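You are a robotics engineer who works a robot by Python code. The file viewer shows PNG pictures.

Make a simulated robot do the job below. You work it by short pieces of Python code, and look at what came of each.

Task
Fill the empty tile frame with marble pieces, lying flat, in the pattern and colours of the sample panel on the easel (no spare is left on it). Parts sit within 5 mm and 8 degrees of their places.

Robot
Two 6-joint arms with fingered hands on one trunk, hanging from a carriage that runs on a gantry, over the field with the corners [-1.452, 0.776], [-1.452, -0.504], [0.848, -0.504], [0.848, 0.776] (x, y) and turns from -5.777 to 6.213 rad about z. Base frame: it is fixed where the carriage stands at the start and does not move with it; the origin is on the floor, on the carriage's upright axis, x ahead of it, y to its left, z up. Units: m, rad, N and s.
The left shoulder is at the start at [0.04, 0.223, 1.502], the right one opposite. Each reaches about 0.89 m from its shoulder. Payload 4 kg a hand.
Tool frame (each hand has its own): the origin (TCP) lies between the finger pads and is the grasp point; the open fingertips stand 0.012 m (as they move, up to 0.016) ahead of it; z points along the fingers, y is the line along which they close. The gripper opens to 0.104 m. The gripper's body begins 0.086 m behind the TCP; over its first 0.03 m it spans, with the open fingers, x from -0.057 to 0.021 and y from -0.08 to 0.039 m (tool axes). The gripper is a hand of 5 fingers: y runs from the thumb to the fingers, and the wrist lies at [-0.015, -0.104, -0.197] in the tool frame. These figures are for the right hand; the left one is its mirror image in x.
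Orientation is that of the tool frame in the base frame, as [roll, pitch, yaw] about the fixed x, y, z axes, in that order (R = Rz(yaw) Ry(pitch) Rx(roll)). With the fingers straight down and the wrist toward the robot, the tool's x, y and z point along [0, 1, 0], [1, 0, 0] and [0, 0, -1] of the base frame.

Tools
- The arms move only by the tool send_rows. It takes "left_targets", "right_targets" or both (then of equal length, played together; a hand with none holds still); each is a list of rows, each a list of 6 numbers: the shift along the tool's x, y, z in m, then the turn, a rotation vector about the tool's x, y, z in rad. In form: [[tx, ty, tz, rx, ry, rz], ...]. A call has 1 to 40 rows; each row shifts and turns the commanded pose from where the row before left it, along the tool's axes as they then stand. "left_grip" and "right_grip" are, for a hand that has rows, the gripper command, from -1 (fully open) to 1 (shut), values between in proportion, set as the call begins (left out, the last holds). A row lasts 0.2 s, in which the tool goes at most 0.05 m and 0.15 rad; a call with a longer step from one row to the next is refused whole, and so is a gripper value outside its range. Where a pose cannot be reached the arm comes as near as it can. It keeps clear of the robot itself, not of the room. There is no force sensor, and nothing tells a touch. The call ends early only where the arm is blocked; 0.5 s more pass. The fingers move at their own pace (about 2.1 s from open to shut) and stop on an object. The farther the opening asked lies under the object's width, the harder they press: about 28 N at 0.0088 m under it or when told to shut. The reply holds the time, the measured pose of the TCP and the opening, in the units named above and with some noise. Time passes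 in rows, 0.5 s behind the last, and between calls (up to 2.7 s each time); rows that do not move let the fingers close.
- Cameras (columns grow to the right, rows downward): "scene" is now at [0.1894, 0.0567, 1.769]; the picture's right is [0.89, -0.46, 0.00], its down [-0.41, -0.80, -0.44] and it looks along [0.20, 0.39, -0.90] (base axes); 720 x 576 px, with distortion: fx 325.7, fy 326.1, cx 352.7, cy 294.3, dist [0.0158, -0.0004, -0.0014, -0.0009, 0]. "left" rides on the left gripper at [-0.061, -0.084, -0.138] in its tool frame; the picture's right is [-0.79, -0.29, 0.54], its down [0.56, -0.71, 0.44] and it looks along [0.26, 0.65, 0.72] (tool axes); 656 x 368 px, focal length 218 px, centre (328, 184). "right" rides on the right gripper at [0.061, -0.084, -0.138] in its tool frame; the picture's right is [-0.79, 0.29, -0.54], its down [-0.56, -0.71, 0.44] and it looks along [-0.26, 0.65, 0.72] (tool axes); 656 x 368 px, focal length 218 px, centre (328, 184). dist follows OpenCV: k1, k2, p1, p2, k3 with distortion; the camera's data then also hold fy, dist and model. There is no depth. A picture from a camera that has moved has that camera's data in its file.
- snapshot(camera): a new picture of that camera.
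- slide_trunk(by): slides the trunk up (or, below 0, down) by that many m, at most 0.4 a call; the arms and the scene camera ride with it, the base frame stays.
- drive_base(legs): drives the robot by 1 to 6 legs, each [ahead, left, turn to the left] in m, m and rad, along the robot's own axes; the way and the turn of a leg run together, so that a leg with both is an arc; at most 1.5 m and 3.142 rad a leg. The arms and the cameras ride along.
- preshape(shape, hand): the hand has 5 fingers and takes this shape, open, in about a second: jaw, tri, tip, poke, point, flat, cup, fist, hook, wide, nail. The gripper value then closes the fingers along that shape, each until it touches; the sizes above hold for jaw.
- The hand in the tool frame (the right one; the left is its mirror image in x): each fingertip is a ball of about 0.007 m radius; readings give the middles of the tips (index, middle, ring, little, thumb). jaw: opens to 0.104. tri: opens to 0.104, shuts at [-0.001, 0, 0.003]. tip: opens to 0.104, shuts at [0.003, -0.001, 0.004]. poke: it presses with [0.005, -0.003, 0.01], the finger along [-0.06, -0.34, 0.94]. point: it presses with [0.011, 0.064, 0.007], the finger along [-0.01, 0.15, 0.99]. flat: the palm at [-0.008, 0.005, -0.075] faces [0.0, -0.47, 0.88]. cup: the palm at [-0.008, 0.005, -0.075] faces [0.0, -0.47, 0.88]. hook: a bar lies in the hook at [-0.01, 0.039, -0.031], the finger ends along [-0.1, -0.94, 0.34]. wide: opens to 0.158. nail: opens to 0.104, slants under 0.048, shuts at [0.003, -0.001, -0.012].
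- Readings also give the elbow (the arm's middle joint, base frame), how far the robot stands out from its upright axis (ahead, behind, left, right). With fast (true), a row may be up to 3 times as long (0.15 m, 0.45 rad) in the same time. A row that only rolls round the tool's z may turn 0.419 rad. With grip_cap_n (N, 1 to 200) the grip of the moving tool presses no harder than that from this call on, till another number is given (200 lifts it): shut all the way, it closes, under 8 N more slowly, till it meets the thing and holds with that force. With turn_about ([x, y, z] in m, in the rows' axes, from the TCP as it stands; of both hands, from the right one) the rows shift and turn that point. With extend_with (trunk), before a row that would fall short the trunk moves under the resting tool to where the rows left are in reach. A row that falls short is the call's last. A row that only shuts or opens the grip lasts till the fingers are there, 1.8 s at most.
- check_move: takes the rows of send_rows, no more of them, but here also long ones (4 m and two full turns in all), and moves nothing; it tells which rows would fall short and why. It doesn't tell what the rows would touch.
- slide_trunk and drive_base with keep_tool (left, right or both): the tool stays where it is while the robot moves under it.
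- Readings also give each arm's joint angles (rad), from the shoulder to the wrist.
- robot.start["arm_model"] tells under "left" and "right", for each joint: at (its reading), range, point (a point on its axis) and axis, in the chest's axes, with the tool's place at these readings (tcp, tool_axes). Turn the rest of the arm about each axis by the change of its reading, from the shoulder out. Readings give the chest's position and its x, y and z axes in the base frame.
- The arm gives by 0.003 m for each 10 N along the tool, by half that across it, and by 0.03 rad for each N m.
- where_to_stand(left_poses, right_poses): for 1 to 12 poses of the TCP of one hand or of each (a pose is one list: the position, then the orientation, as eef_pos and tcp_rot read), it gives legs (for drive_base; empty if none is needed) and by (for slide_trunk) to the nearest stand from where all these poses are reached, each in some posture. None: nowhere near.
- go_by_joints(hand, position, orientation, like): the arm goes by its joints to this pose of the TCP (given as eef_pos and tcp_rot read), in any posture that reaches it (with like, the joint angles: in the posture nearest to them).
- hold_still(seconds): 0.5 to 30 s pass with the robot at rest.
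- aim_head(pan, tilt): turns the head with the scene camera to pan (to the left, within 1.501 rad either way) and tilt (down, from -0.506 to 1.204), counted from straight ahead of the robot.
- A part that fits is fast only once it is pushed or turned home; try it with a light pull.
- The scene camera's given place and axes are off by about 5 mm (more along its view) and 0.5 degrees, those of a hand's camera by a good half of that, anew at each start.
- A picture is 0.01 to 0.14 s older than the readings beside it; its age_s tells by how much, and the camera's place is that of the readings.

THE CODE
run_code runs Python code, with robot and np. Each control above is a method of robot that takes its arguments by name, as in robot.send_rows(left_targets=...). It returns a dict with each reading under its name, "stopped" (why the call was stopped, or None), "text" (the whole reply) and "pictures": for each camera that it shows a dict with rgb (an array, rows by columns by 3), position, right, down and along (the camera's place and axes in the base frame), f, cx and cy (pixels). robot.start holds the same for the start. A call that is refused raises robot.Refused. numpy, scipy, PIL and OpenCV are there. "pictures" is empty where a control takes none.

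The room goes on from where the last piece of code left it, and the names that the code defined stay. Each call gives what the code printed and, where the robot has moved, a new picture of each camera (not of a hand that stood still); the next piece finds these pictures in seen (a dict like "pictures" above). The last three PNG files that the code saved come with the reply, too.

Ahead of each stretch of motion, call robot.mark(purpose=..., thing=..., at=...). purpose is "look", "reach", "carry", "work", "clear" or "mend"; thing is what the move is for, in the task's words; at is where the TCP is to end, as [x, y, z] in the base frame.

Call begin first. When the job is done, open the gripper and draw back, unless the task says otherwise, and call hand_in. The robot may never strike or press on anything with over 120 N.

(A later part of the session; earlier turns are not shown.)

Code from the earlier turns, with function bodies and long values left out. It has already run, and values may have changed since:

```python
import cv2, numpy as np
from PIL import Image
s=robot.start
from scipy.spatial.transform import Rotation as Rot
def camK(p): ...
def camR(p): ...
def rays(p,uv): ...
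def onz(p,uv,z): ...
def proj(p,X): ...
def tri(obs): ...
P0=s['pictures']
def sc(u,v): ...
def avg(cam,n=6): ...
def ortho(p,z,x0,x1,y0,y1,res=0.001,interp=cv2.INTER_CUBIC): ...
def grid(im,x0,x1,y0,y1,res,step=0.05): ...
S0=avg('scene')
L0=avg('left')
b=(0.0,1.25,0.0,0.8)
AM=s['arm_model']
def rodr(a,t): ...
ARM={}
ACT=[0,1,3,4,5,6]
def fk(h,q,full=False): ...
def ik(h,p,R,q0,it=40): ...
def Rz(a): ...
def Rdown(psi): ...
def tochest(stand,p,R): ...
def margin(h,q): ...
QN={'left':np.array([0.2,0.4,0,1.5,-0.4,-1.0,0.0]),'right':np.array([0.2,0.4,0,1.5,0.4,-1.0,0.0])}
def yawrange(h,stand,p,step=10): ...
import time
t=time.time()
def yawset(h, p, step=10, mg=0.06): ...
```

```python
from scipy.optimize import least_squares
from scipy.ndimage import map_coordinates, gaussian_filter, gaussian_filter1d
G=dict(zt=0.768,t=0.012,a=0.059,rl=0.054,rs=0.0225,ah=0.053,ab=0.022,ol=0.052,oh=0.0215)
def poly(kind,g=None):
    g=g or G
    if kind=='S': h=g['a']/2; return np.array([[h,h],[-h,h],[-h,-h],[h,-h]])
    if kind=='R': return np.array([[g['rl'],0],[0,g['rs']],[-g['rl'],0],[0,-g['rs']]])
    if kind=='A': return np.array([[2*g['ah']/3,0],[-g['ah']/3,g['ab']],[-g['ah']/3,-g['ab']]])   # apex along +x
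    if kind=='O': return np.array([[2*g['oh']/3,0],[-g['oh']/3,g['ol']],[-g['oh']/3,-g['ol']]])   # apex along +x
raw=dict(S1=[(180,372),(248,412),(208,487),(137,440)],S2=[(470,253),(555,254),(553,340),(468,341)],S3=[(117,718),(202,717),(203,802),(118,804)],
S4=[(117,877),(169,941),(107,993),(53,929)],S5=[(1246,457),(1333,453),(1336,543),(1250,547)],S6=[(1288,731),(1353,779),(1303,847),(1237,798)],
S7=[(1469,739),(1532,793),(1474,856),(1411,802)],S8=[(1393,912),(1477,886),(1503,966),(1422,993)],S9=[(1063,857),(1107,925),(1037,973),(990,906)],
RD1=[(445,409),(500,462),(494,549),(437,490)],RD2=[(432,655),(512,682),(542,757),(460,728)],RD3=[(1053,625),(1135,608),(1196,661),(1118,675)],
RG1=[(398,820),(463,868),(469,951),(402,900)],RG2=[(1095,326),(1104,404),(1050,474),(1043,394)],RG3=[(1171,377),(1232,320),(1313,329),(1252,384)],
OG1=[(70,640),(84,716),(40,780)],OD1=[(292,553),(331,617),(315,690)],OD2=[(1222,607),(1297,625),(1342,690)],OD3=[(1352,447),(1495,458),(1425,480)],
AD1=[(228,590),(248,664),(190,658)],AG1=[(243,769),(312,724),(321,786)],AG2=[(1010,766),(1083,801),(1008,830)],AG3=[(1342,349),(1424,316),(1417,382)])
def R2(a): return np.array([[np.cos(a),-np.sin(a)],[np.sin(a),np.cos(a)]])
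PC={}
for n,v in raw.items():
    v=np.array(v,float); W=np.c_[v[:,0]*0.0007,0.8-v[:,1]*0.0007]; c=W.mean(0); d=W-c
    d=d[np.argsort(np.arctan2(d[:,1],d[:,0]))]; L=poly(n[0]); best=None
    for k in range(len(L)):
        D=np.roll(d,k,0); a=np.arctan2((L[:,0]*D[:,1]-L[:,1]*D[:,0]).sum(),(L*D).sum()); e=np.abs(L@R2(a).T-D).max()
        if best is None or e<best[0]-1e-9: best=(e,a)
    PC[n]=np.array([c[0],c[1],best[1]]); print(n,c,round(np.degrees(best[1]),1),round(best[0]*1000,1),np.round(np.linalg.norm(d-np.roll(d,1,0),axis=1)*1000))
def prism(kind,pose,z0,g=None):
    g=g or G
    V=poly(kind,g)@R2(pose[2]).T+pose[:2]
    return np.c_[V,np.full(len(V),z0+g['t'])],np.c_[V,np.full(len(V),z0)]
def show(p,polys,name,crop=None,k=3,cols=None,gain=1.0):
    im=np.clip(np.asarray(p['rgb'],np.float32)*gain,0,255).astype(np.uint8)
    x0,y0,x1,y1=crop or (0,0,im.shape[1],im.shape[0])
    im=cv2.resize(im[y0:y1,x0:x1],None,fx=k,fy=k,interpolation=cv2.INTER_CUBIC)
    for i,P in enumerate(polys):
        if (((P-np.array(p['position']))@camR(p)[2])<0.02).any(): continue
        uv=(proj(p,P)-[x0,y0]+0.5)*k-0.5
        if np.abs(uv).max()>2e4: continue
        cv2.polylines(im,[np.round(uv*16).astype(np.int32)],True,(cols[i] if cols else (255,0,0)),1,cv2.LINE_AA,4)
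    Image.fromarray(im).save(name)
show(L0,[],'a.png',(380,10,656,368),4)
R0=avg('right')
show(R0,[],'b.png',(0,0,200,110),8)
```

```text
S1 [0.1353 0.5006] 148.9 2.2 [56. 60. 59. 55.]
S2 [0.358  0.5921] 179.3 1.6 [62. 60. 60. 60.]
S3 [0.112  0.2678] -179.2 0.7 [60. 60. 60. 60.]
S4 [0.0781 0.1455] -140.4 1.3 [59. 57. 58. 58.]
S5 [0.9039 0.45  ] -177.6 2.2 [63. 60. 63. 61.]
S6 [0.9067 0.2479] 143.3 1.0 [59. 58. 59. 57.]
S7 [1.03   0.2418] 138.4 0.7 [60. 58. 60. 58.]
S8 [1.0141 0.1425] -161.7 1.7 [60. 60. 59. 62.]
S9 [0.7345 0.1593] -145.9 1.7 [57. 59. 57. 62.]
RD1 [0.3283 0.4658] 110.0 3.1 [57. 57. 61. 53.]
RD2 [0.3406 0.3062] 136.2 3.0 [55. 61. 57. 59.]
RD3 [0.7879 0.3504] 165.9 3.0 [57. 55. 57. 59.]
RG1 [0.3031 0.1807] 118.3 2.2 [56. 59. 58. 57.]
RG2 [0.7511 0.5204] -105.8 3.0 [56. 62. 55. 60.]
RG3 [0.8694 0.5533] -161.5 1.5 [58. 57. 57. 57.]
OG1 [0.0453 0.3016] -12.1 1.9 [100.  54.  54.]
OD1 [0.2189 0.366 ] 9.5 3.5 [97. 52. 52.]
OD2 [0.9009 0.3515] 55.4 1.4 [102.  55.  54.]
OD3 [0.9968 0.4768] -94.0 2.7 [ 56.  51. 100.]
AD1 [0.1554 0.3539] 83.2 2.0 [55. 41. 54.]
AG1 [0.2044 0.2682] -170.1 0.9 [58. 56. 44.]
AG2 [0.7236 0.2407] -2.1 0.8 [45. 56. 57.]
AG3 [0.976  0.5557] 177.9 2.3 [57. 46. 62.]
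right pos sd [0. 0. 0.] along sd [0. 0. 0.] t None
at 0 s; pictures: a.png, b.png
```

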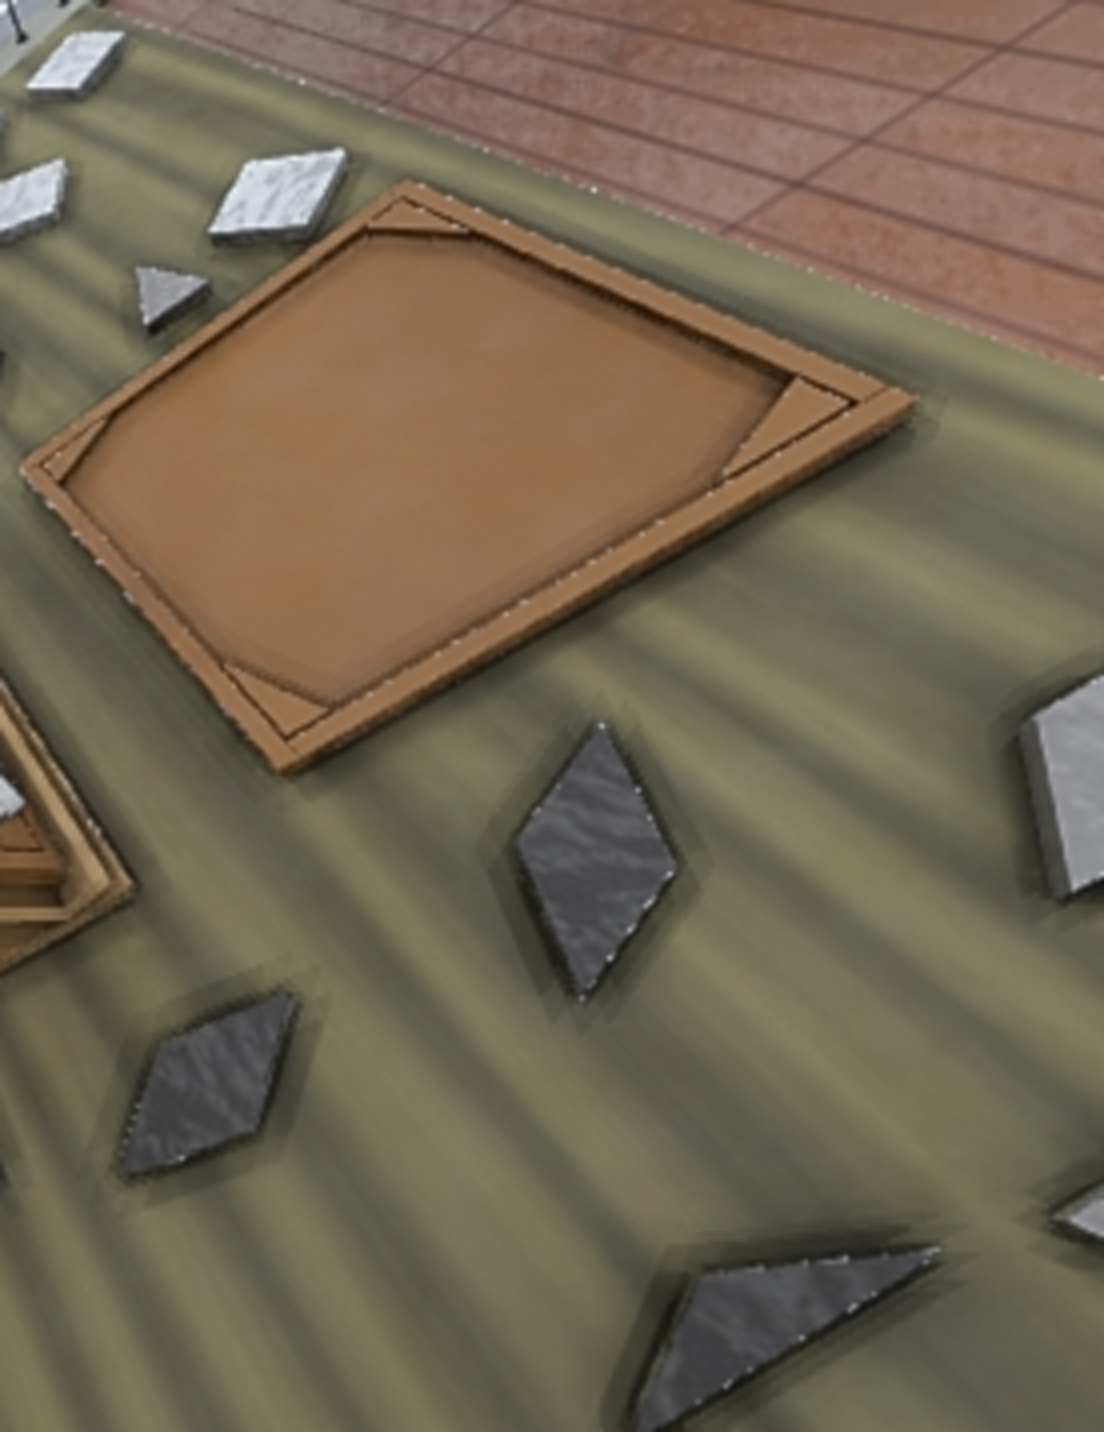

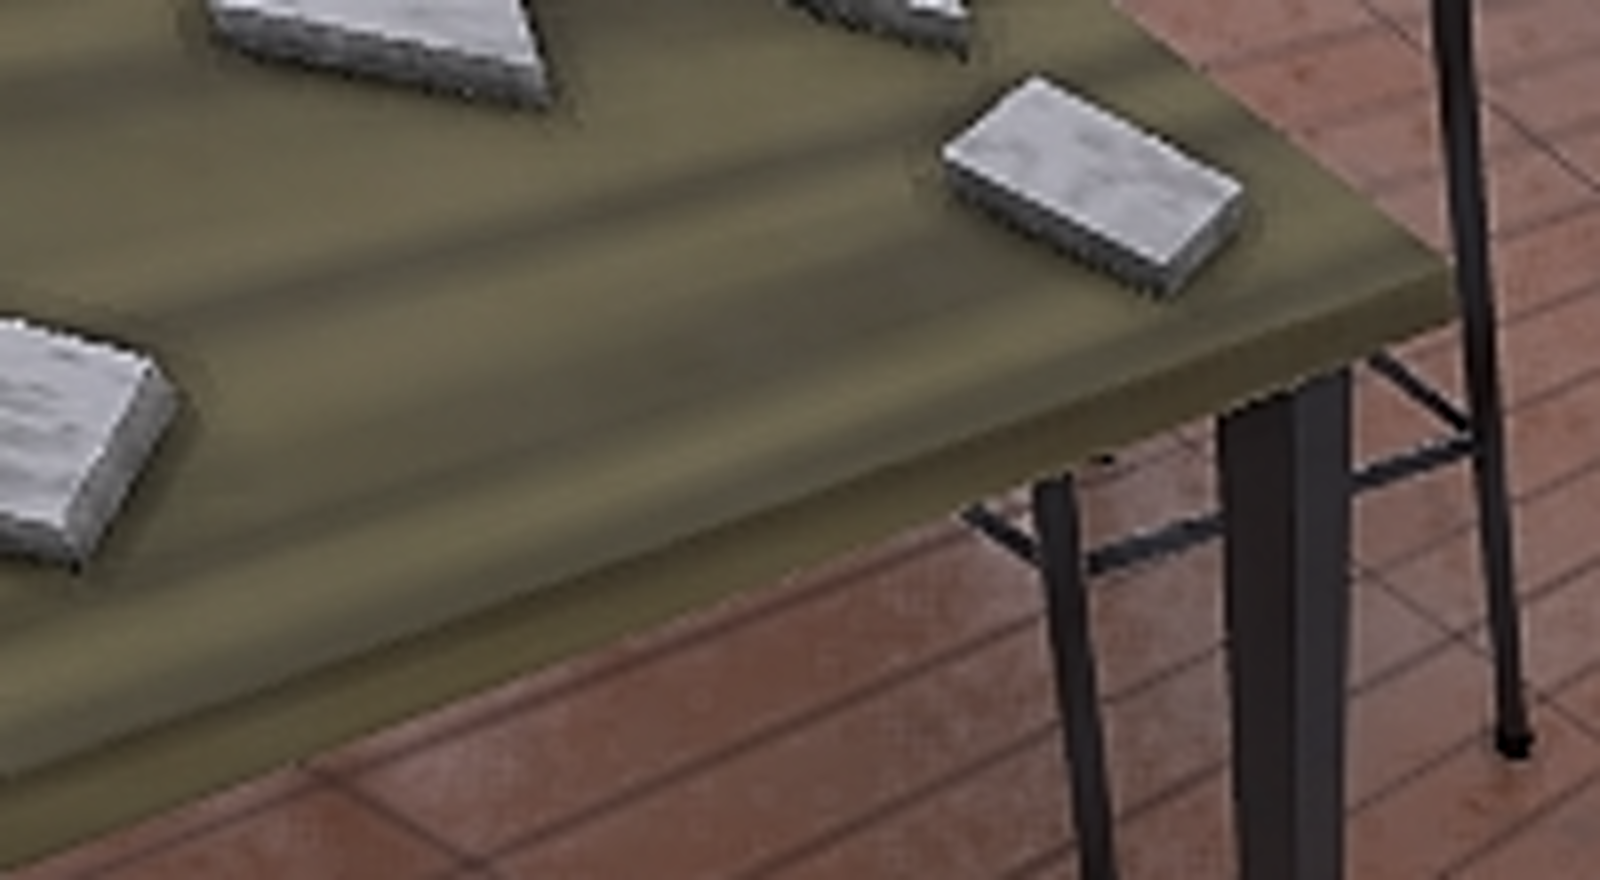

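```python
def up(u,v,k,x0=0,y0=0): return (x0+(u+.5)/k-.5,y0+(v+.5)/k-.5)
def vheight(p,top,bot,z):
    X=onz(p,[top],z)[0]; hs=np.linspace(0,0.03,301)
    e=[np.linalg.norm(proj(p,X-[0,0,h])[0]-bot) for h in hs]; return X,hs[np.argmin(e)],min(e)
print(vheight(R0,up(1163,263,8),up(1168,297,8),0.78))
print(vheight(R0,up(62,528,8),up(82,568,8),0.78))
print(vheight(R0,up(535,66,8),up(551,106,8),0.78))
print(vheight(R0,up(152,358,8),up(180,402,8),0.78))
print(vheight(L0,up(1040,722,4,380,10),up(1015,745,4,380,10),0.78))
print('frame',vheight(L0,up(917,400,4,380,10),up(903,425,4,380,10),0.78))
# easel
def sb(u,v): return up(u,v,10,325,175)
print('easel top right',tri([(S0,sb(878,35)),(L0,up(648,347,3))]))
print('ledge left',tri([(S0,sb(322,1255)),(L0,up(1222,695,3))]))
print('ledge right',tri([(S0,sb(1012,912)),(L0,up(1050,423,3))]))
print('BL sq bottom',tri([(S0,sb(432,1152)),(L0,up(1158,637,3))]))
print('BL sq top',tri([(S0,sb(468,938)),(L0,up(1042,582,3))]))
print('ML sq top',tri([(S0,sb(328,768)),(L0,up(940,612,3))]))
print('MR sq top',tri([(S0,sb(757,575)),(L0,up(897,400,3))]))
print('base back left',onz(S0,[sb(50,818)],0.78), onz(S0,[sb(330,1305)],0.77))
for z in (0.98,1.0,1.02,1.04):print(z,onz(S0,[sb(55,375),sb(878,35)],z).ravel())
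```

```text
(array([0.9943, 0.0696, 0.78  ]), np.float64(0.0116), np.float64(0.3504152989635208))
(array([0.7311, 0.0847, 0.78  ]), np.float64(0.009899999999999999), np.float64(0.5165555915994942))
(array([0.9129, 0.1694, 0.78  ]), np.float64(0.011), np.float64(0.4120523680282849))
(array([0.7771, 0.1161, 0.78  ]), np.float64(0.0118), np.float64(0.5083478930493731))
(array([0.3244, 0.1976, 0.78  ]), np.float64(0.0166), np.float64(0.2855449732514508))
frame (array([0.428 , 0.1265, 0.78  ]), np.float64(0.013399999999999999), np.float64(0.010559369157666941))
easel top right (array([0.6877, 0.6261, 1.0506]), [array([1.1, 1.6]), array([-3.,  1.])])
ledge left (array([0.4094, 0.4537, 0.809 ]), [array([-0.1,  0.2]), array([-0.4, -0.3])])
ledge right (array([0.6823, 0.4597, 0.8018]), [array([-0. ,  1.1]), array([-1.5, -0.1])])
BL sq bottom (array([0.4578, 0.468 , 0.8131]), [array([-0.2,  0.4]), array([-0.7, -0.3])])
BL sq top (array([0.4842, 0.4981, 0.8863]), [array([-0. ,  0.2]), array([-0.3, -0. ])])
ML sq top (array([0.4519, 0.5319, 0.9552]), [array([0.2, 0.8]), array([-1.8,  0.3])])
MR sq top (array([0.5899, 0.5153, 0.9731]), [array([0.8, 3.1]), array([-5.5,  0.6])])
base back left [[0.4107 0.6647 0.78  ]] [[0.4129 0.4526 0.77  ]]
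0.98 [0.4371 0.6865 0.98   0.7372 0.6898 0.98  ]
1.0 [0.4308 0.6705 1.     0.7233 0.6737 1.    ]
1.02 [0.4246 0.6546 1.02   0.7094 0.6577 1.02  ]
1.04 [0.4183 0.6386 1.04   0.6955 0.6416 1.04  ]
at 0 s; pictures: none, as the robot has not moved
```

```python
def corr(p,d):
    # d: shift (camera axes, m) and rotation vector (camera axes) of the true camera against the given one
    R=camR(p); q=dict(p); q['position']=np.array(p['position'])+d[:3]@R
    Rn=Rot.from_rotvec(d[3:]).as_matrix().T@R
    q['right'],q['down'],q['along']=Rn; return q
def so(u,v): return tuple(proj(S0,[u*0.0007,0.8-v*0.0007,0.78])[0])
l4=lambda u,v: up(u,v,4,380,10); r8=lambda u,v: up(u,v,8)
C={'S8n':{'s':so(1422,993),'l':l4(124,33),'r':r8(1163,263)},'S8w':{'s':so(1393,912),'l':l4(80,90),'r':r8(942,153)},
'S8f':{'s':so(1477,886),'l':l4(27,90),'r':r8(1036,74)},'S8e':{'s':so(1503,966),'l':l4(68,32),'r':r8(1243,188)},
'S9n':{'s':so(1037,973),'l':l4(344,149),'r':r8(62,528)},'S9e':{'s':so(1107,925),'l':l4(246,158),'r':r8(152,358)},
'S9w':{'s':so(990,906),'l':l4(306,230)},'S9f':{'s':so(1063,857),'l':l4(208,234)},
'S6n':{'s':so(1303,847),'l':l4(66,158),'r':r8(535,66)},
'F1':{'s':so(605,614),'l':l4(278,770)},'F2':{'s':so(966,610),'l':l4(20,468)},'F3':{'s':so(968,968),'l':l4(408,181)},'F4':{'s':so(609,971),'l':l4(917,400)},
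'R2a':{'s':so(432,655),'l':l4(582,1000)},'R2b':{'s':so(542,757),'l':l4(602,722)},'R1a':{'s':so(445,409),'l':l4(115,1175)},'R1b':{'s':so(494,549),'l':l4(296,992)},
'ledL':{'s':sb(322,1255),'l':up(1222,695,3)},'ledR':{'s':sb(1012,912),'l':up(1050,423,3)},'etop':{'s':sb(878,35),'l':up(648,347,3)},
'blb':{'s':sb(432,1152),'l':up(1158,637,3)},'blt':{'s':sb(468,938),'l':up(1042,582,3)},'mlt':{'s':sb(328,768),'l':up(940,612,3)}}
cams={'s':S0,'l':L0,'r':R0}; names=list(C)
X0=np.array([tri([(cams[c],uv) for c,uv in C[n].items()])[0] for n in names])
def res(x):
    D={'s':x[:6],'l':x[6:12],'r':x[12:18]};cc={c:corr(cams[c],D[c]) for c in D};X=x[18:].reshape(-1,3);r=[]
    for n,P in zip(names,X):
        for c,uv in C[n].items(): r+=list((proj(cc[c],P)[0]-uv)/0.5)
    r+=list(x[:6]/[.005,.005,.01,.009,.009,.009])+list(x[6:12]/([.003]*3+[.005]*3))+list(x[12:18]/([.003]*3+[.005]*3))
    zs=[P[2] for n,P in zip(names,X) if n[0] in 'SR']; r+=list((np.array(zs)-np.mean(zs))/0.001)
    return np.array(r)
o=least_squares(res,np.r_[np.zeros(18),X0.ravel()],loss='soft_l1')
print(o.x[:18].reshape(3,6),np.sqrt(np.mean(o.fun**2)))
for n,P in zip(names,o.x[18:].reshape(-1,3)):print(n,P)
CAL={'scene':o.x[:6].copy(),'left':o.x[6:12].copy(),'right':o.x[12:18].copy()}
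```

```text
[[ 0.0018 -0.0013 -0.003  -0.0052  0.0068  0.0089]
 [ 0.0012  0.001  -0.0007 -0.0008 -0.0022  0.0027]
 [-0.0001 -0.0009  0.0003  0.0008  0.0003  0.    ]] 0.6026567776408446
S8n [1.0203 0.0925 0.7558]
S8w [1.0009 0.1466 0.7554]
S8f [1.0579 0.1657 0.7554]
S8e [1.0763 0.1099 0.7561]
S9n [0.744  0.1086 0.7558]
S9e [0.7921 0.1411 0.7565]
S9w [0.7097 0.1585 0.7554]
S9f [0.7605 0.19   0.7559]
S6n [0.9338 0.1964 0.7563]
F1 [0.434  0.3683 0.7591]
F2 [0.6929 0.3681 0.7539]
F3 [0.6911 0.1113 0.7564]
F4 [0.4343 0.1126 0.7586]
R2a [0.3101 0.3409 0.7558]
R2b [0.388  0.2667 0.7559]
R1a [0.3224 0.5187 0.7558]
R1b [0.3529 0.4177 0.7557]
ledL [0.4214 0.4577 0.7728]
ledR [0.7014 0.4598 0.7798]
etop [0.6998 0.627  1.0444]
blb [0.4727 0.4725 0.7795]
blt [0.5003 0.5043 0.8616]
mlt [0.4663 0.5395 0.9343]
at 0 s; pictures: none, as the robot has not moved
```

```python
G['zt']=0.744
Sc=corr(S0,CAL['scene'])
for n in PC:
    c=PC[n]; a=onz(Sc,proj(S0,[[c[0],c[1],0.78],[c[0]+0.02*np.cos(c[2]),c[1]+0.02*np.sin(c[2]),0.78]]),0.756)
    PC[n]=np.array([a[0,0],a[0,1],np.arctan2(*(a[1]-a[0])[1::-1])])
print({n:tuple(np.round([c[0],c[1],np.degrees(c[2])],3).tolist()) for n,c in PC.items()})
def bfk(h,q):
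    m=ARM[h];N=len(q);R=np.tile(np.eye(3),(N,1,1));t=np.zeros((N,3));axs=[];pts=[]
    for i in ACT:
        a=m['ax'][i];axs.append(R@a);pts.append(R@m['pt'][i]+t)
        K=np.array([[0,-a[2],a[1]],[a[2],0,-a[0]],[-a[1],a[0],0]]);th=(q[:,i]-m['at'][i])[:,None,None]
        Ri=np.eye(3)+np.sin(th)*K+(1-np.cos(th))*(K@K)
        t=t+np.einsum('nij,nj->ni',R,m['pt'][i]-Ri@m['pt'][i]);R=R@Ri
    return R@m['tcp']+t,R@m['R'],np.stack(axs,1),np.stack(pts,1)
def bik(h,p,R,q0,it=12):
    q=q0.copy();m=ARM[h]
    for k in range(it+1):
        pp,RR,axs,pts=bfk(h,q)
        e=np.c_[p-pp,0.3*Rot.from_matrix(R@RR.transpose(0,2,1)).as_rotvec()]
        if k==it:break
        J=np.concatenate([np.cross(axs,pp[:,None]-pts),0.3*axs],2).transpose(0,2,1)
        dq=np.einsum('nji,nj->ni',J,np.linalg.solve(J@J.transpose(0,2,1)+5e-5*np.eye(6),e[...,None])[...,0])
        dq*=np.minimum(1,0.4/np.maximum(np.abs(dq).max(1),1e-9))[:,None]
        q[:,ACT]+=dq;q=np.clip(q,m['rng'][:,0],m['rng'][:,1])
    return q,np.linalg.norm(e,axis=1)
AH=np.arange(-0.1,0.751,0.025);LA=np.arange(-0.8,0.051,0.025);DZ=[-0.5,-0.55,-0.6,-0.65];PS=np.arange(-180,181,10)
t=time.time();TAB={}
rng=ARM['right']['rng']
for dz in DZ:
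    A,Lg=np.meshgrid(AH,LA,indexing='ij');p=np.c_[A.ravel(),Lg.ravel(),np.full(A.size,dz)]
    ok=np.zeros((A.size,len(PS)),bool);Q=np.zeros((A.size,len(PS),7))
    for j,ps in enumerate(PS):
        seed=np.tile([0.2,0.3,0,1.4,np.clip(np.radians(ps)*0.3,-1,1),-1.1,0],(A.size,1))
        # wrist roll seed from the heading
        best=None
        for w in (np.radians(ps)*0.9,):
          for sg in (1,-1):
            sd=seed.copy();sd[:,6]=sg*w;sd[:,4]=0
            q,e=bik('right',p,np.tile(Rdown(np.radians(ps)),(A.size,1,1)),sd,14)
            good=(e<1e-3)&(np.minimum(q-rng[:,0],rng[:,1]-q)[:,ACT].min(1)>0.07)&(q[:,5]<-0.15)&(q[:,3]>0.35)
            Q[good&~ok[:,j],j]=q[good&~ok[:,j]];ok[:,j]|=good
    TAB[dz]=(ok.reshape(A.shape+(-1,)),Q.reshape(A.shape+(-1,7)))
    print(dz,time.time()-t)
    if time.time()-t>100:break
```

```text
{'S1': (0.14, 0.506, 148.335), 'S2': (0.369, 0.597, 178.689), 'S3': (0.113, 0.268, -179.798), 'S4': (0.077, 0.143, -141.08), 'S5': (0.927, 0.445, -178.213), 'S6': (0.928, 0.238, 142.804), 'S7': (1.055, 0.23, 137.869), 'S8': (1.038, 0.129, -162.279), 'S9': (0.751, 0.149, -146.518), 'RD1': (0.337, 0.468, 109.495), 'RD2': (0.348, 0.304, 135.672), 'RD3': (0.807, 0.345, 165.243), 'RG1': (0.308, 0.176, 117.742), 'RG2': (0.771, 0.519, -106.329), 'RG3': (0.892, 0.551, -162.195), 'OG1': (0.045, 0.303, -12.696), 'OD1': (0.224, 0.367, 8.862), 'OD2': (0.923, 0.344, 54.922), 'OD3': (1.022, 0.471, -94.402), 'AD1': (0.159, 0.355, 82.565), 'AG1': (0.208, 0.267, -170.729), 'AG2': (0.741, 0.233, -2.77), 'AG3': (1.002, 0.552, 177.273)}
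-0.5 9.625943422317505
-0.55 19.49580717086792
-0.6 29.475050449371338
-0.65 39.12034726142883
at 0 s; pictures: none, as the robot has not moved
```

```python
def okset(stand,xy,dz):
    x,y,hd=stand;d=R2(-hd)@(np.array(xy[:2])-[x,y])
    i=(d[0]-AH[0])/0.025;j=(d[1]-LA[0])/0.025
    if not(0<=i<len(AH)-1 and 0<=j<len(LA)-1): return np.zeros(len(PS),bool)
    return TAB[dz][0][int(round(i)),int(round(j))]
FC=np.array([0.563,0.240])
fpts=[FC+[a,b] for a in (-0.085,0,0.085) for b in (-0.085,0,0.085)]
def search(group,xs):
    out=[]
    for dz in DZ:
        for hd in np.radians([60,70,80,90,100,110,120,130]):
            for x in xs:
                for y in np.arange(-0.35,-0.09,0.025):
                    st=(x,y,hd);f=[okset(st,p,dz).sum()*10 for p in fpts]
                    if min(f)<90: continue
                    g=[okset(st,PC[n],dz).sum()*10 for n in group]
                    out.append((sum(min(v,130) for v in g)+0.3*sum(min(v,200) for v in f),dz,round(np.degrees(hd)),round(x,3),round(y,3),[int(v) for v in f],[int(v) for v in g]))
    out.sort(reverse=True);return out
RGT=['S5','S6','S7','S8','S9','RD3','RG3','RG2','OD2','OD3','AG2','AG3'];LFT=['S1','S2','S3','S4','RD2','RG1','OG1','OD1','AD1','AG1']
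for o_ in search(RGT,np.arange(0.3,0.8,0.025))[:8]:print(o_)
print()
for o_ in search(LFT,np.arange(-0.3,0.4,0.025))[:8]:print(o_)
for la in (-0.15,-0.25,-0.35,-0.5):
    for ah in (0.2,0.35,0.5):
        print(la,ah,''.join('#' if v else '.' for v in okset((0,0,0),(ah,la),-0.6)))
```

```text
(np.float64(1999.0), -0.6, 130, np.float64(0.65), np.float64(-0.175), [100, 180, 230, 110, 200, 320, 140, 270, 290], [260, 300, 200, 130, 290, 290, 130, 170, 330, 170, 280, 110])
(np.float64(1989.0), -0.65, 130, np.float64(0.625), np.float64(-0.125), [100, 190, 240, 140, 210, 330, 210, 320, 330], [230, 290, 220, 170, 330, 330, 120, 180, 300, 130, 320, 80])
(np.float64(1985.0), -0.65, 130, np.float64(0.65), np.float64(-0.15), [120, 170, 200, 160, 230, 290, 210, 320, 330], [210, 290, 240, 220, 320, 330, 120, 150, 320, 160, 320, 70])
(np.float64(1985.0), -0.65, 130, np.float64(0.6), np.float64(-0.125), [100, 180, 290, 170, 250, 330, 240, 310, 330], [210, 290, 180, 170, 330, 330, 130, 180, 280, 120, 330, 70])
(np.float64(1969.0), -0.6, 130, np.float64(0.65), np.float64(-0.15), [90, 180, 200, 100, 130, 340, 130, 250, 290], [290, 300, 160, 120, 290, 300, 170, 210, 310, 210, 280, 120])
(np.float64(1959.0), -0.6, 130, np.float64(0.625), np.float64(-0.175), [100, 140, 270, 120, 210, 330, 170, 270, 290], [250, 300, 170, 130, 290, 300, 120, 170, 290, 150, 280, 80])
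(np.float64(1956.0), -0.65, 130, np.float64(0.675), np.float64(-0.15), [90, 130, 180, 130, 230, 290, 190, 340, 330], [220, 290, 250, 230, 320, 330, 110, 160, 330, 150, 320, 90])
(np.float64(1943.0), -0.55, 130, np.float64(0.675), np.float64(-0.225), [90, 200, 210, 100, 190, 290, 130, 250, 270], [230, 250, 180, 120, 260, 260, 110, 160, 280, 160, 250, 90])

(np.float64(1741.0), -0.65, 130, np.float64(0.175), np.float64(-0.125), [300, 290, 290, 220, 240, 270, 130, 170, 170], [160, 80, 270, 120, 340, 330, 240, 330, 330, 320])
(np.float64(1740.0), -0.65, 130, np.float64(0.25), np.float64(-0.125), [310, 310, 330, 280, 290, 290, 210, 240, 270], [120, 100, 210, 70, 330, 320, 140, 330, 290, 340])
(np.float64(1737.0), -0.6, 130, np.float64(0.225), np.float64(-0.175), [280, 290, 330, 180, 250, 300, 130, 190, 190], [130, 90, 200, 100, 280, 280, 200, 340, 320, 270])
(np.float64(1727.0), -0.65, 120, np.float64(0.075), np.float64(-0.1), [270, 300, 300, 210, 210, 210, 120, 140, 130], [170, 80, 320, 130, 330, 320, 230, 340, 330, 320])
(np.float64(1718.0), -0.6, 130, np.float64(0.225), np.float64(-0.15), [250, 300, 330, 170, 220, 280, 120, 170, 220], [160, 110, 170, 70, 280, 290, 150, 310, 330, 270])
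(np.float64(1716.0), -0.6, 110, np.float64(0.025), np.float64(-0.1), [220, 290, 340, 190, 240, 250, 120, 160, 150], [200, 100, 140, 90, 300, 300, 130, 290, 290, 270])
(np.float64(1716.0), -0.65, 130, np.float64(0.2), np.float64(-0.125), [300, 300, 300, 230, 250, 270, 170, 210, 150], [140, 80, 230, 80, 340, 320, 170, 330, 330, 320])
(np.float64(1714.0), -0.65, 130, np.float64(0.225), np.float64(-0.15), [290, 290, 330, 280, 290, 300, 190, 230, 190], [120, 40, 240, 110, 340, 320, 160, 320, 290, 330])
-0.15 0.2 .....................##########......
-0.15 0.35 ....................############.....
-0.15 0.5 ................###############......
-0.25 0.2 ...##........###################.....
-0.25 0.35 ....###########################......
-0.25 0.5 ......########################.......
-0.35 0.2 ....#############################....
-0.35 0.35 ...#############################.....
-0.35 0.5 ......######################.........
-0.5 0.2 ..#################################..
-0.5 0.35 #################################...#
-0.5 0.5 ........###############..............
at 0 s; pictures: none, as the robot has not moved
```

```python
print(L0['position'],P0['left']['position'],R0['position'],P0['right']['position'],R0['along'],P0['right']['along'])
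r=robot.snapshot(camera='right');print(r.keys(),r['text'])
def rpy2R(e): return Rot.from_euler('xyz',e).as_matrix()
LOG=[];LAST={'r':s}
def rec(r,tag=''):
    LAST['r']=r; LOG.append((tag,r))
    if r.get('stopped'): print('STOPPED',r['stopped'])
    return r
def rpose(r=None):
    r=r or LAST['r']; return np.array(r['right_eef_pos']),rpy2R(r['right_tcp_rot'])
def psiof(R): return np.arctan2(R[1,1],R[0,1])
def rows_from(p0,R0_,poses):
    rows=[];p,R=p0,R0_
    for pn,Rn in poses:
        rows.append(list(R.T@(pn-p))+list(Rot.from_matrix(R.T@Rn).as_rotvec()));p,R=pn,Rn
    return [[float(v) for v in r] for r in rows]
def chest(r=None):
    r=r or LAST['r']; return np.array(r['chest position']),np.array(r['chest axes']).T
def simpath(poses,q0=None,ch=None):
    c,Cx=ch or chest(); q=np.array(LAST['r']['right_joint angles'] if q0 is None else q0,float);Q=[];E=[]
    for p,R in poses:
        q,e=ik('right',Cx.T@(p-c),Cx.T@R,q,25);Q.append(q);E.append(e)
    return np.array(Q),np.array(E)
standB=(0.65,-0.175,np.radians(130),1.36)
for ps in (33.5,123.5,213.5):
    p,R=tochest(standB,[0.751,0.149,0.756],Rdown(np.radians(ps)));print(ps,p,ik('right',p,R,QN['right'],80))
for ps in (112.5,157.5,202.5):
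    p,R=tochest(standB,[0.563,0.240,0.76],Rdown(np.radians(ps)));print(ps,p,ik('right',p,R,QN['right'],80))
```

```text
[0.2687 0.4201 1.1721] [0.2687 0.4201 1.1721] [ 0.5065 -0.3625  1.2542] [ 0.5065 -0.3625  1.2542] [ 0.6468 -0.2573 -0.7179] [ 0.6468 -0.2573 -0.7179]
dict_keys(['stopped', 'text', 'taken', 'pictures']) taken
33.5 [ 0.1833 -0.2856 -0.604 ] (array([-0.5489, -0.2888,  0.    ,  1.7316, -0.9402, -1.2962,  1.8643]), np.float64(5.543229318357531e-07))
123.5 [ 0.1833 -0.2856 -0.604 ] (array([-0.8267,  0.0153,  0.    ,  1.9533, -0.1422, -0.4891,  0.2317]), np.float64(7.126283701372401e-08))
213.5 [ 0.1833 -0.2856 -0.604 ] (array([-0.5914,  0.4833,  0.    ,  1.9626,  1.0723, -1.2042, -1.4784]), np.float64(8.300393417119259e-07))
112.5 [ 0.3738 -0.2001 -0.6   ] (array([-0.2981, -0.2942,  0.    ,  1.6583, -0.5351, -0.7451,  0.4089]), np.float64(2.902365209246706e-07))
157.5 [ 0.3738 -0.2001 -0.6   ] (array([-0.2566, -0.0655,  0.    ,  1.7915,  0.288 , -0.9783, -0.6084]), np.float64(3.022188524647526e-06))
202.5 [ 0.3738 -0.2001 -0.6   ] (array([-0.0711,  0.0883,  0.    ,  1.6672,  0.7074, -1.4043, -1.3023]), np.float64(7.384074213263477e-08))
at 0 s; pictures: none, as the robot has not moved
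```

```python
def leg_to(x,y,hd):
    x0,y0,h0=LAST['r']['robot x, y, heading'];th=hd-h0;d=R2(-h0)@np.array([x-x0,y-y0])
    V=np.eye(2) if abs(th)<1e-6 else np.array([[np.sin(th),-(1-np.cos(th))],[1-np.cos(th),np.sin(th)]])/th
    v=np.linalg.solve(V,d);return [float(v[0]),float(v[1]),float(th)]
print(onz(R0,[(350,350),(420,350)],0))
robot.mark(purpose='reach',thing='white square marble piece',at=[0.751,0.149,0.756])
r=rec(robot.drive_base(legs=[leg_to(*standB[:3])]),'driveB');print(r['text'])
r=rec(robot.aim_head(pan=-0.5,tilt=1.15),'head');print(r['text'])
```

```text
[[ 0.6808 -1.3227  0.    ]
 [ 0.8593 -1.9134  0.    ]]
clock: 5.8
left_eef_pos: [0.0533, -0.1982, 1.0352]
left_tcp_rot: [-3.141, 0.0, -2.512]
left_grip_width: 0.1035
left_shape: jaw
left_fingertips: [[-0.0114, 0.0587, 0.0033], [0.0103, 0.0584, 0.0045], [0.0304, 0.0594, -0.0003], [0.0554, 0.0545, -0.0176], [-0.0002, -0.059, 0.0014]]
left_joint angles: [-0.733, 1.147, 0.0, 1.963, 0.37, -0.501, 0.812]
left_elbow: [0.2351, -0.5408, 1.3761]
right_eef_pos: [0.644, 0.5307, 1.1178]
right_tcp_rot: [-3.141, 0.0, -2.51]
right_grip_width: 0.1038
right_shape: jaw
right_fingertips: [[0.0116, 0.0585, 0.0035], [-0.0103, 0.0587, 0.0036], [-0.0311, 0.0591, -0.0009], [-0.0552, 0.054, -0.0174], [0.0006, -0.0589, 0.0011]]
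right_joint angles: [0.405, 0.415, 0.0, 1.55, 0.417, -1.311, -0.009]
right_elbow: [0.8294, 0.1685, 1.2216]
trunk travel left (down, up): [-0.675, 0.125]
robot x, y, heading: [0.6471, -0.1959, 2.201]
stands out: [0.668, 0.103, 0.613, 0.487]
chest position: [0.6511, -0.1986, 1.5027]
chest axes: [[-0.59, 0.8074, 0.0001], [-0.8074, -0.59, -0.0001], [0.0, -0.0001, 1.0]]
head pan, tilt: [1.093, 1.112]
cut short: leg 1
clock: 7.8
left_eef_pos: [0.0535, -0.1984, 1.0352]
left_tcp_rot: [-3.141, 0.0, -2.512]
left_grip_width: 0.1035
left_shape: jaw
left_fingertips: [[-0.0114, 0.0587, 0.0033], [0.0103, 0.0584, 0.0045], [0.0304, 0.0594, -0.0003], [0.0554, 0.0545, -0.0176], [-0.0002, -0.059, 0.0014]]
left_joint angles: [-0.733, 1.147, 0.0, 1.963, 0.37, -0.501, 0.812]
left_elbow: [0.2351, -0.5408, 1.3761]
right_eef_pos: [0.6441, 0.5308, 1.1177]
right_tcp_rot: [-3.141, 0.0, -2.51]
right_grip_width: 0.1038
right_shape: jaw
right_fingertips: [[0.0116, 0.0585, 0.0035], [-0.0103, 0.0587, 0.0036], [-0.0311, 0.0591, -0.0009], [-0.0552, 0.054, -0.0174], [0.0006, -0.0589, 0.0011]]
right_joint angles: [0.405, 0.415, 0.0, 1.55, 0.419, -1.311, -0.009]
right_elbow: [0.8294, 0.1685, 1.2216]
trunk travel left (down, up): [-0.675, 0.125]
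robot x, y, heading: [0.6472, -0.1958, 2.201]
stands out: [0.668, 0.103, 0.613, 0.487]
chest position: [0.6512, -0.1986, 1.5027]
chest axes: [[-0.5902, 0.8073, 0.0], [-0.8073, -0.5902, 0.0], [0.0, 0.0, 1.0]]
head pan, tilt: [-0.497, 1.15]
at 8 s; pictures: scene, right, left
```

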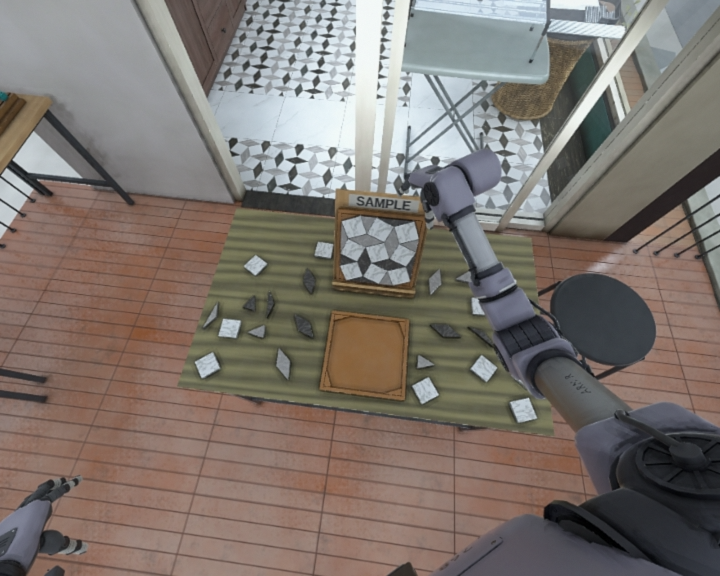

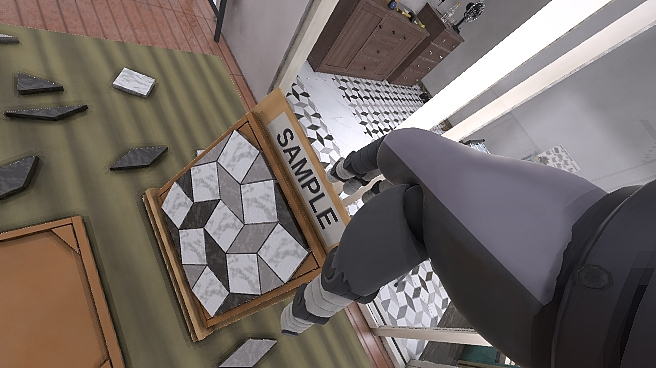

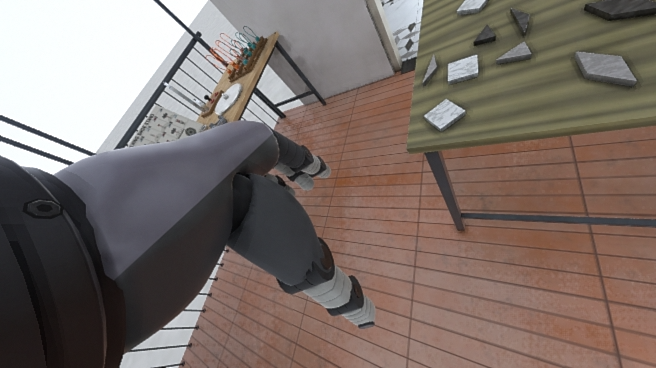

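```python
print(r.keys(), r['pictures'].keys())
R1=avg('right',4);S1=avg('scene',4);L1=avg('left',3)
VIEWS=[('scene',S0),('left',L0),('right',R0),('scene',S1),('left',L1),('right',R1)]
def t2c(r,p):
    P,R=rpose(r);return R.T@(np.array(p['position'])-P),camR(p)@R
print(t2c(s,R0));print(t2c(r,R1));print(t2c(LOG[0][1],R1))
show(R1,[],'a.png',(130,80,360,350),6,gain=1.3)
show(S1,[],'b.png',(170,180,560,440),4)
```

```text
dict_keys(['stopped', 'text', 'clock', 'left_eef_pos', 'left_tcp_rot', 'left_grip_width', 'left_shape', 'left_fingertips', 'left_joint angles', 'left_elbow', 'right_eef_pos', 'right_tcp_rot', 'right_grip_width', 'right_shape', 'right_fingertips', 'right_joint angles', 'right_elbow', 'trunk travel left (down, up)', 'robot x, y, heading', 'stands out', 'chest position', 'chest axes', 'head pan, tilt', 'pictures']) dict_keys([])
right pos sd [0. 0. 0.] along sd [0. 0. 0.] t None
scene pos sd [0. 0. 0.] along sd [0. 0. 0.] t None
left pos sd [0. 0. 0.] along sd [0. 0. 0.] t None
(array([ 0.0625, -0.0849, -0.1371]), array([[-0.7895,  0.2887, -0.5417],
       [-0.5575, -0.7064,  0.4362],
       [-0.2567,  0.6463,  0.7186]]))
(array([ 0.0623, -0.084 , -0.1367]), array([[-0.7882,  0.2875, -0.5442],
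       [-0.5581, -0.7066,  0.435 ],
       [-0.2595,  0.6466,  0.7174]]))
(array([ 0.0621, -0.084 , -0.1366]), array([[-0.7882,  0.2875, -0.5442],
       [-0.5581, -0.7066,  0.435 ],
       [-0.2595,  0.6466,  0.7174]]))
at 8 s; pictures: a.png, b.png
```

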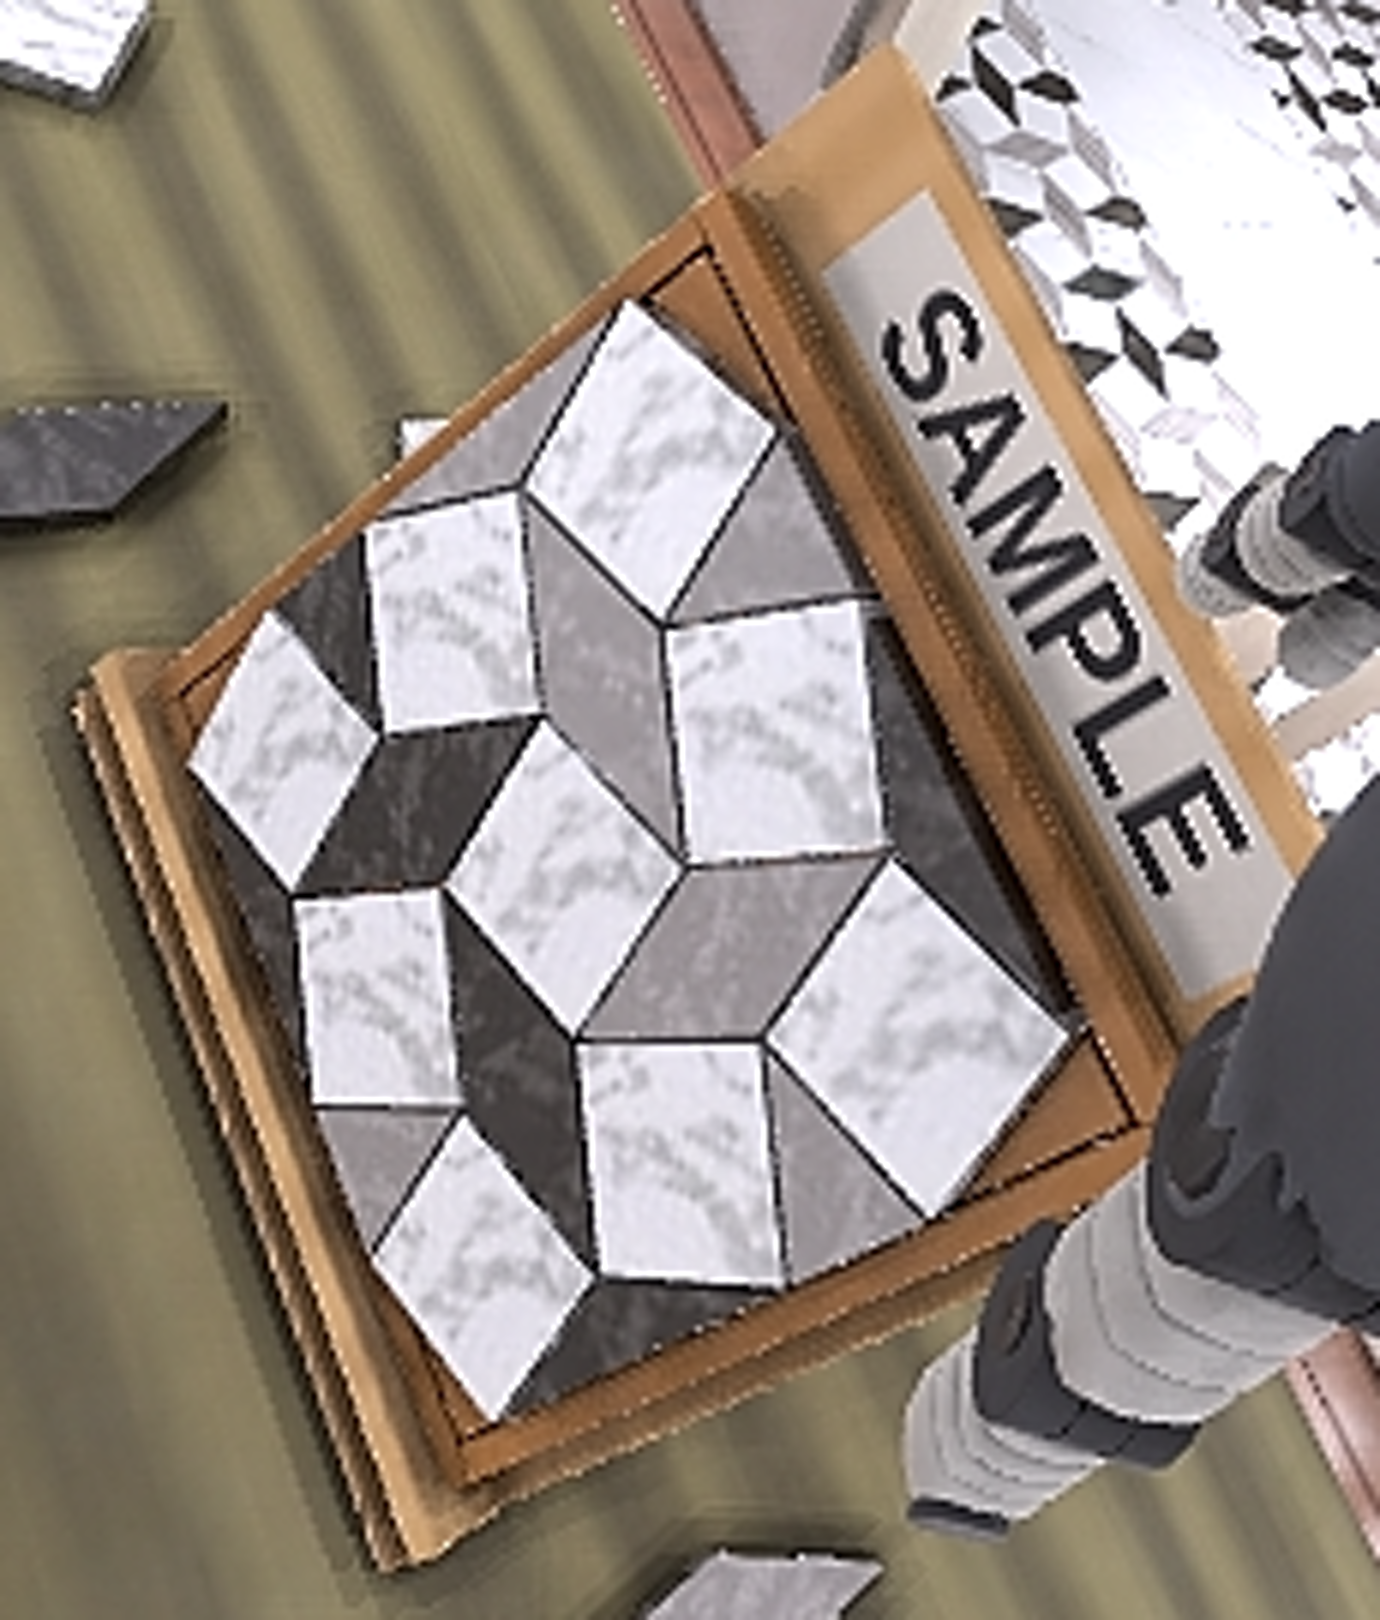

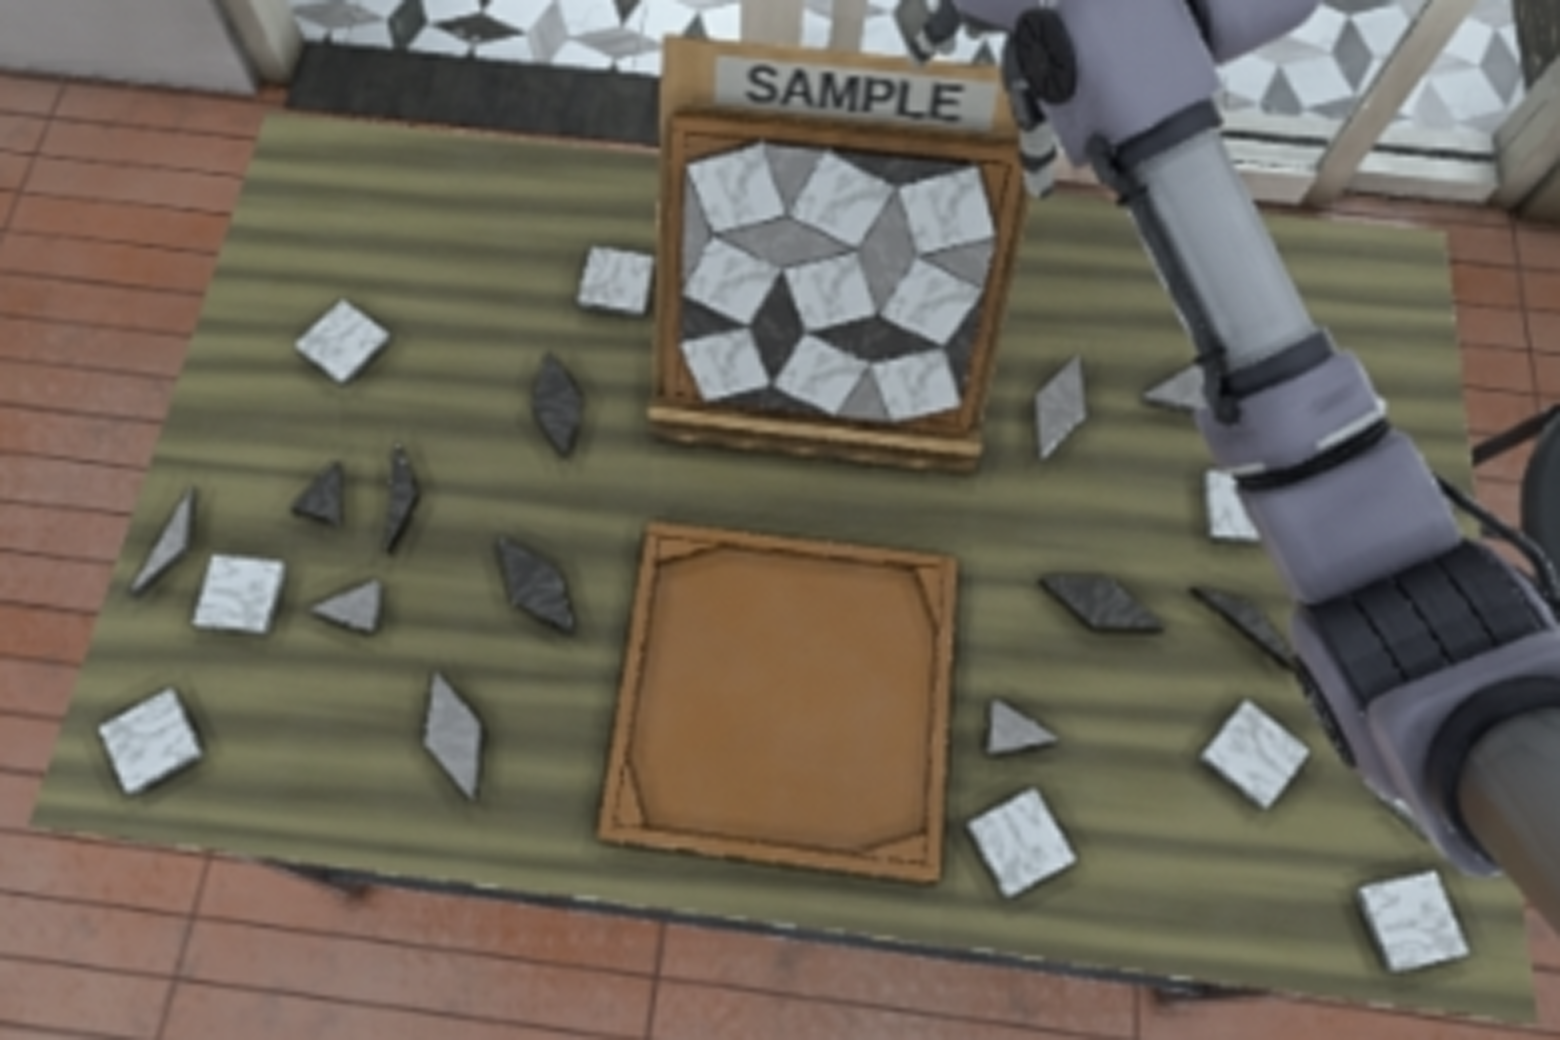

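```python
def smooth(n):
    u=np.arange(1,n+1)/n; return 0.5*u+0.5*(3*u**2-2*u**3)
def line(p0,ps0,p1,ps1,vmax=0.04,wmax=0.12,nmin=1):
    n=int(max(nmin,np.ceil(1.25*np.linalg.norm(p1-p0)/vmax),np.ceil(1.25*abs(ps1-ps0)/wmax)))
    return [(p0+(p1-p0)*u,Rdown(ps0+(ps1-ps0)*u)) for u in smooth(n)]
def send(poses,tag='',start=None,**kw):
    p0,R0_=start or rpose()
    r=rec(robot.send_rows(right_targets=rows_from(p0,R0_,poses),**kw),tag)
    p,R=rpose(r);print(tag,'t',r['clock'],'pos',p,'err mm',np.round((p-poses[-1][0])*1000,1),'rot err',np.round(Rot.from_matrix(R@poses[-1][1].T).as_rotvec(),4),'w',r['right_grip_width'])
    extra=[l for l in r['text'].split('\n') if l.split(':')[0] not in s.keys()]
    if extra:print(extra)
    return r
robot.mark(purpose='reach',thing='white square marble piece',at=[0.751,0.149,0.756])
r=rec(robot.preshape(shape='tri',hand='right'),'tri');print(r['right_fingertips'],r['right_grip_width'])
p,R=rpose()
poses=line(p,psiof(R),np.array([0.72,0.27,1.07]),np.radians(124))
Q,E=simpath(poses);print(Q[-1],E.max())
r=send(poses,'in1');print(r['pictures'].keys())
R2_=avg('right',3);print(t2c(r,R2_));VIEWS.append(('right',R2_))
r=rec(robot.slide_trunk(by=-0.14),'trunk');print(r['text'])
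R3=avg('right',3);print(t2c(r,R3));VIEWS.append(('right',R3));S2_=avg('scene',3);VIEWS.append(('scene',S2_))
show(R2_,[],'a.png',None,2)
```

```text
[[0.0116, 0.0585, 0.0035], [-0.0103, 0.0587, 0.0036], [-0.0264, -0.0057, -0.052], [-0.0413, -0.0106, -0.0559], [0.0006, -0.0589, 0.0011]] 0.1039
[-0.4818  0.4158  0.      2.3428  0.1646 -1.1953  0.3475] 9.773798221082852e-06
in1 t 11.1 pos [0.7219 0.2694 1.0697] err mm [ 1.9 -0.6 -0.3] rot err [ 0.0063  0.0006 -0.0038] w 0.1039
["right joints allow a turn about the tool's z of: [1.745, -2.094]"]
dict_keys([])
right pos sd [0. 0. 0.] along sd [0. 0. 0.] t None
(array([ 0.0619, -0.0814, -0.1386]), array([[-0.7898,  0.2892, -0.5409],
       [-0.5577, -0.7059,  0.4367],
       [-0.2556,  0.6465,  0.7188]]))
clock: 13.3
left_eef_pos: [0.0536, -0.1979, 0.8973]
left_tcp_rot: [-3.141, 0.0, -2.512]
left_grip_width: 0.1035
left_shape: jaw
left_fingertips: [[-0.0114, 0.0587, 0.0033], [0.0103, 0.0584, 0.0045], [0.0304, 0.0594, -0.0003], [0.0554, 0.0545, -0.0176], [-0.0002, -0.059, 0.0014]]
left_joint angles: [-0.737, 1.15, 0.0, 1.963, 0.367, -0.499, 0.819]
left_elbow: [0.2359, -0.5395, 1.2368]
right_eef_pos: [0.7198, 0.2701, 0.9308]
right_tcp_rot: [3.138, 0.001, -2.552]
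right_grip_width: 0.1039
right_shape: tri
right_fingertips: [[0.0116, 0.0585, 0.0035], [-0.0103, 0.0587, 0.0036], [-0.0263, -0.007, -0.0547], [-0.0423, -0.0092, -0.0617], [-0.0005, -0.0597, 0.0019]]
right_joint angles: [-0.487, 0.419, 0.0, 2.346, 0.161, -1.192, 0.356]
right_elbow: [0.9917, -0.0462, 1.0704]
trunk travel left (down, up): [-0.535, 0.265]
robot x, y, heading: [0.6472, -0.1958, 2.201]
stands out: [0.43, 0.149, 0.613, 0.433]
chest position: [0.6515, -0.1988, 1.3623]
chest axes: [[-0.5902, 0.8073, 0.0], [-0.8073, -0.5902, -0.0002], [-0.0002, -0.0001, 1.0]]
head pan, tilt: [-0.497, 1.15]
right pos sd [0. 0. 0.] along sd [0. 0. 0.] t None
(array([ 0.0605, -0.0844, -0.1373]), array([[-0.7883,  0.29  , -0.5427],
       [-0.5592, -0.7056,  0.4352],
       [-0.2567,  0.6465,  0.7184]]))
scene pos sd [0. 0. 0.] along sd [0. 0. 0.] t None
at 13 s; pictures: scene, right, left, a.png
```

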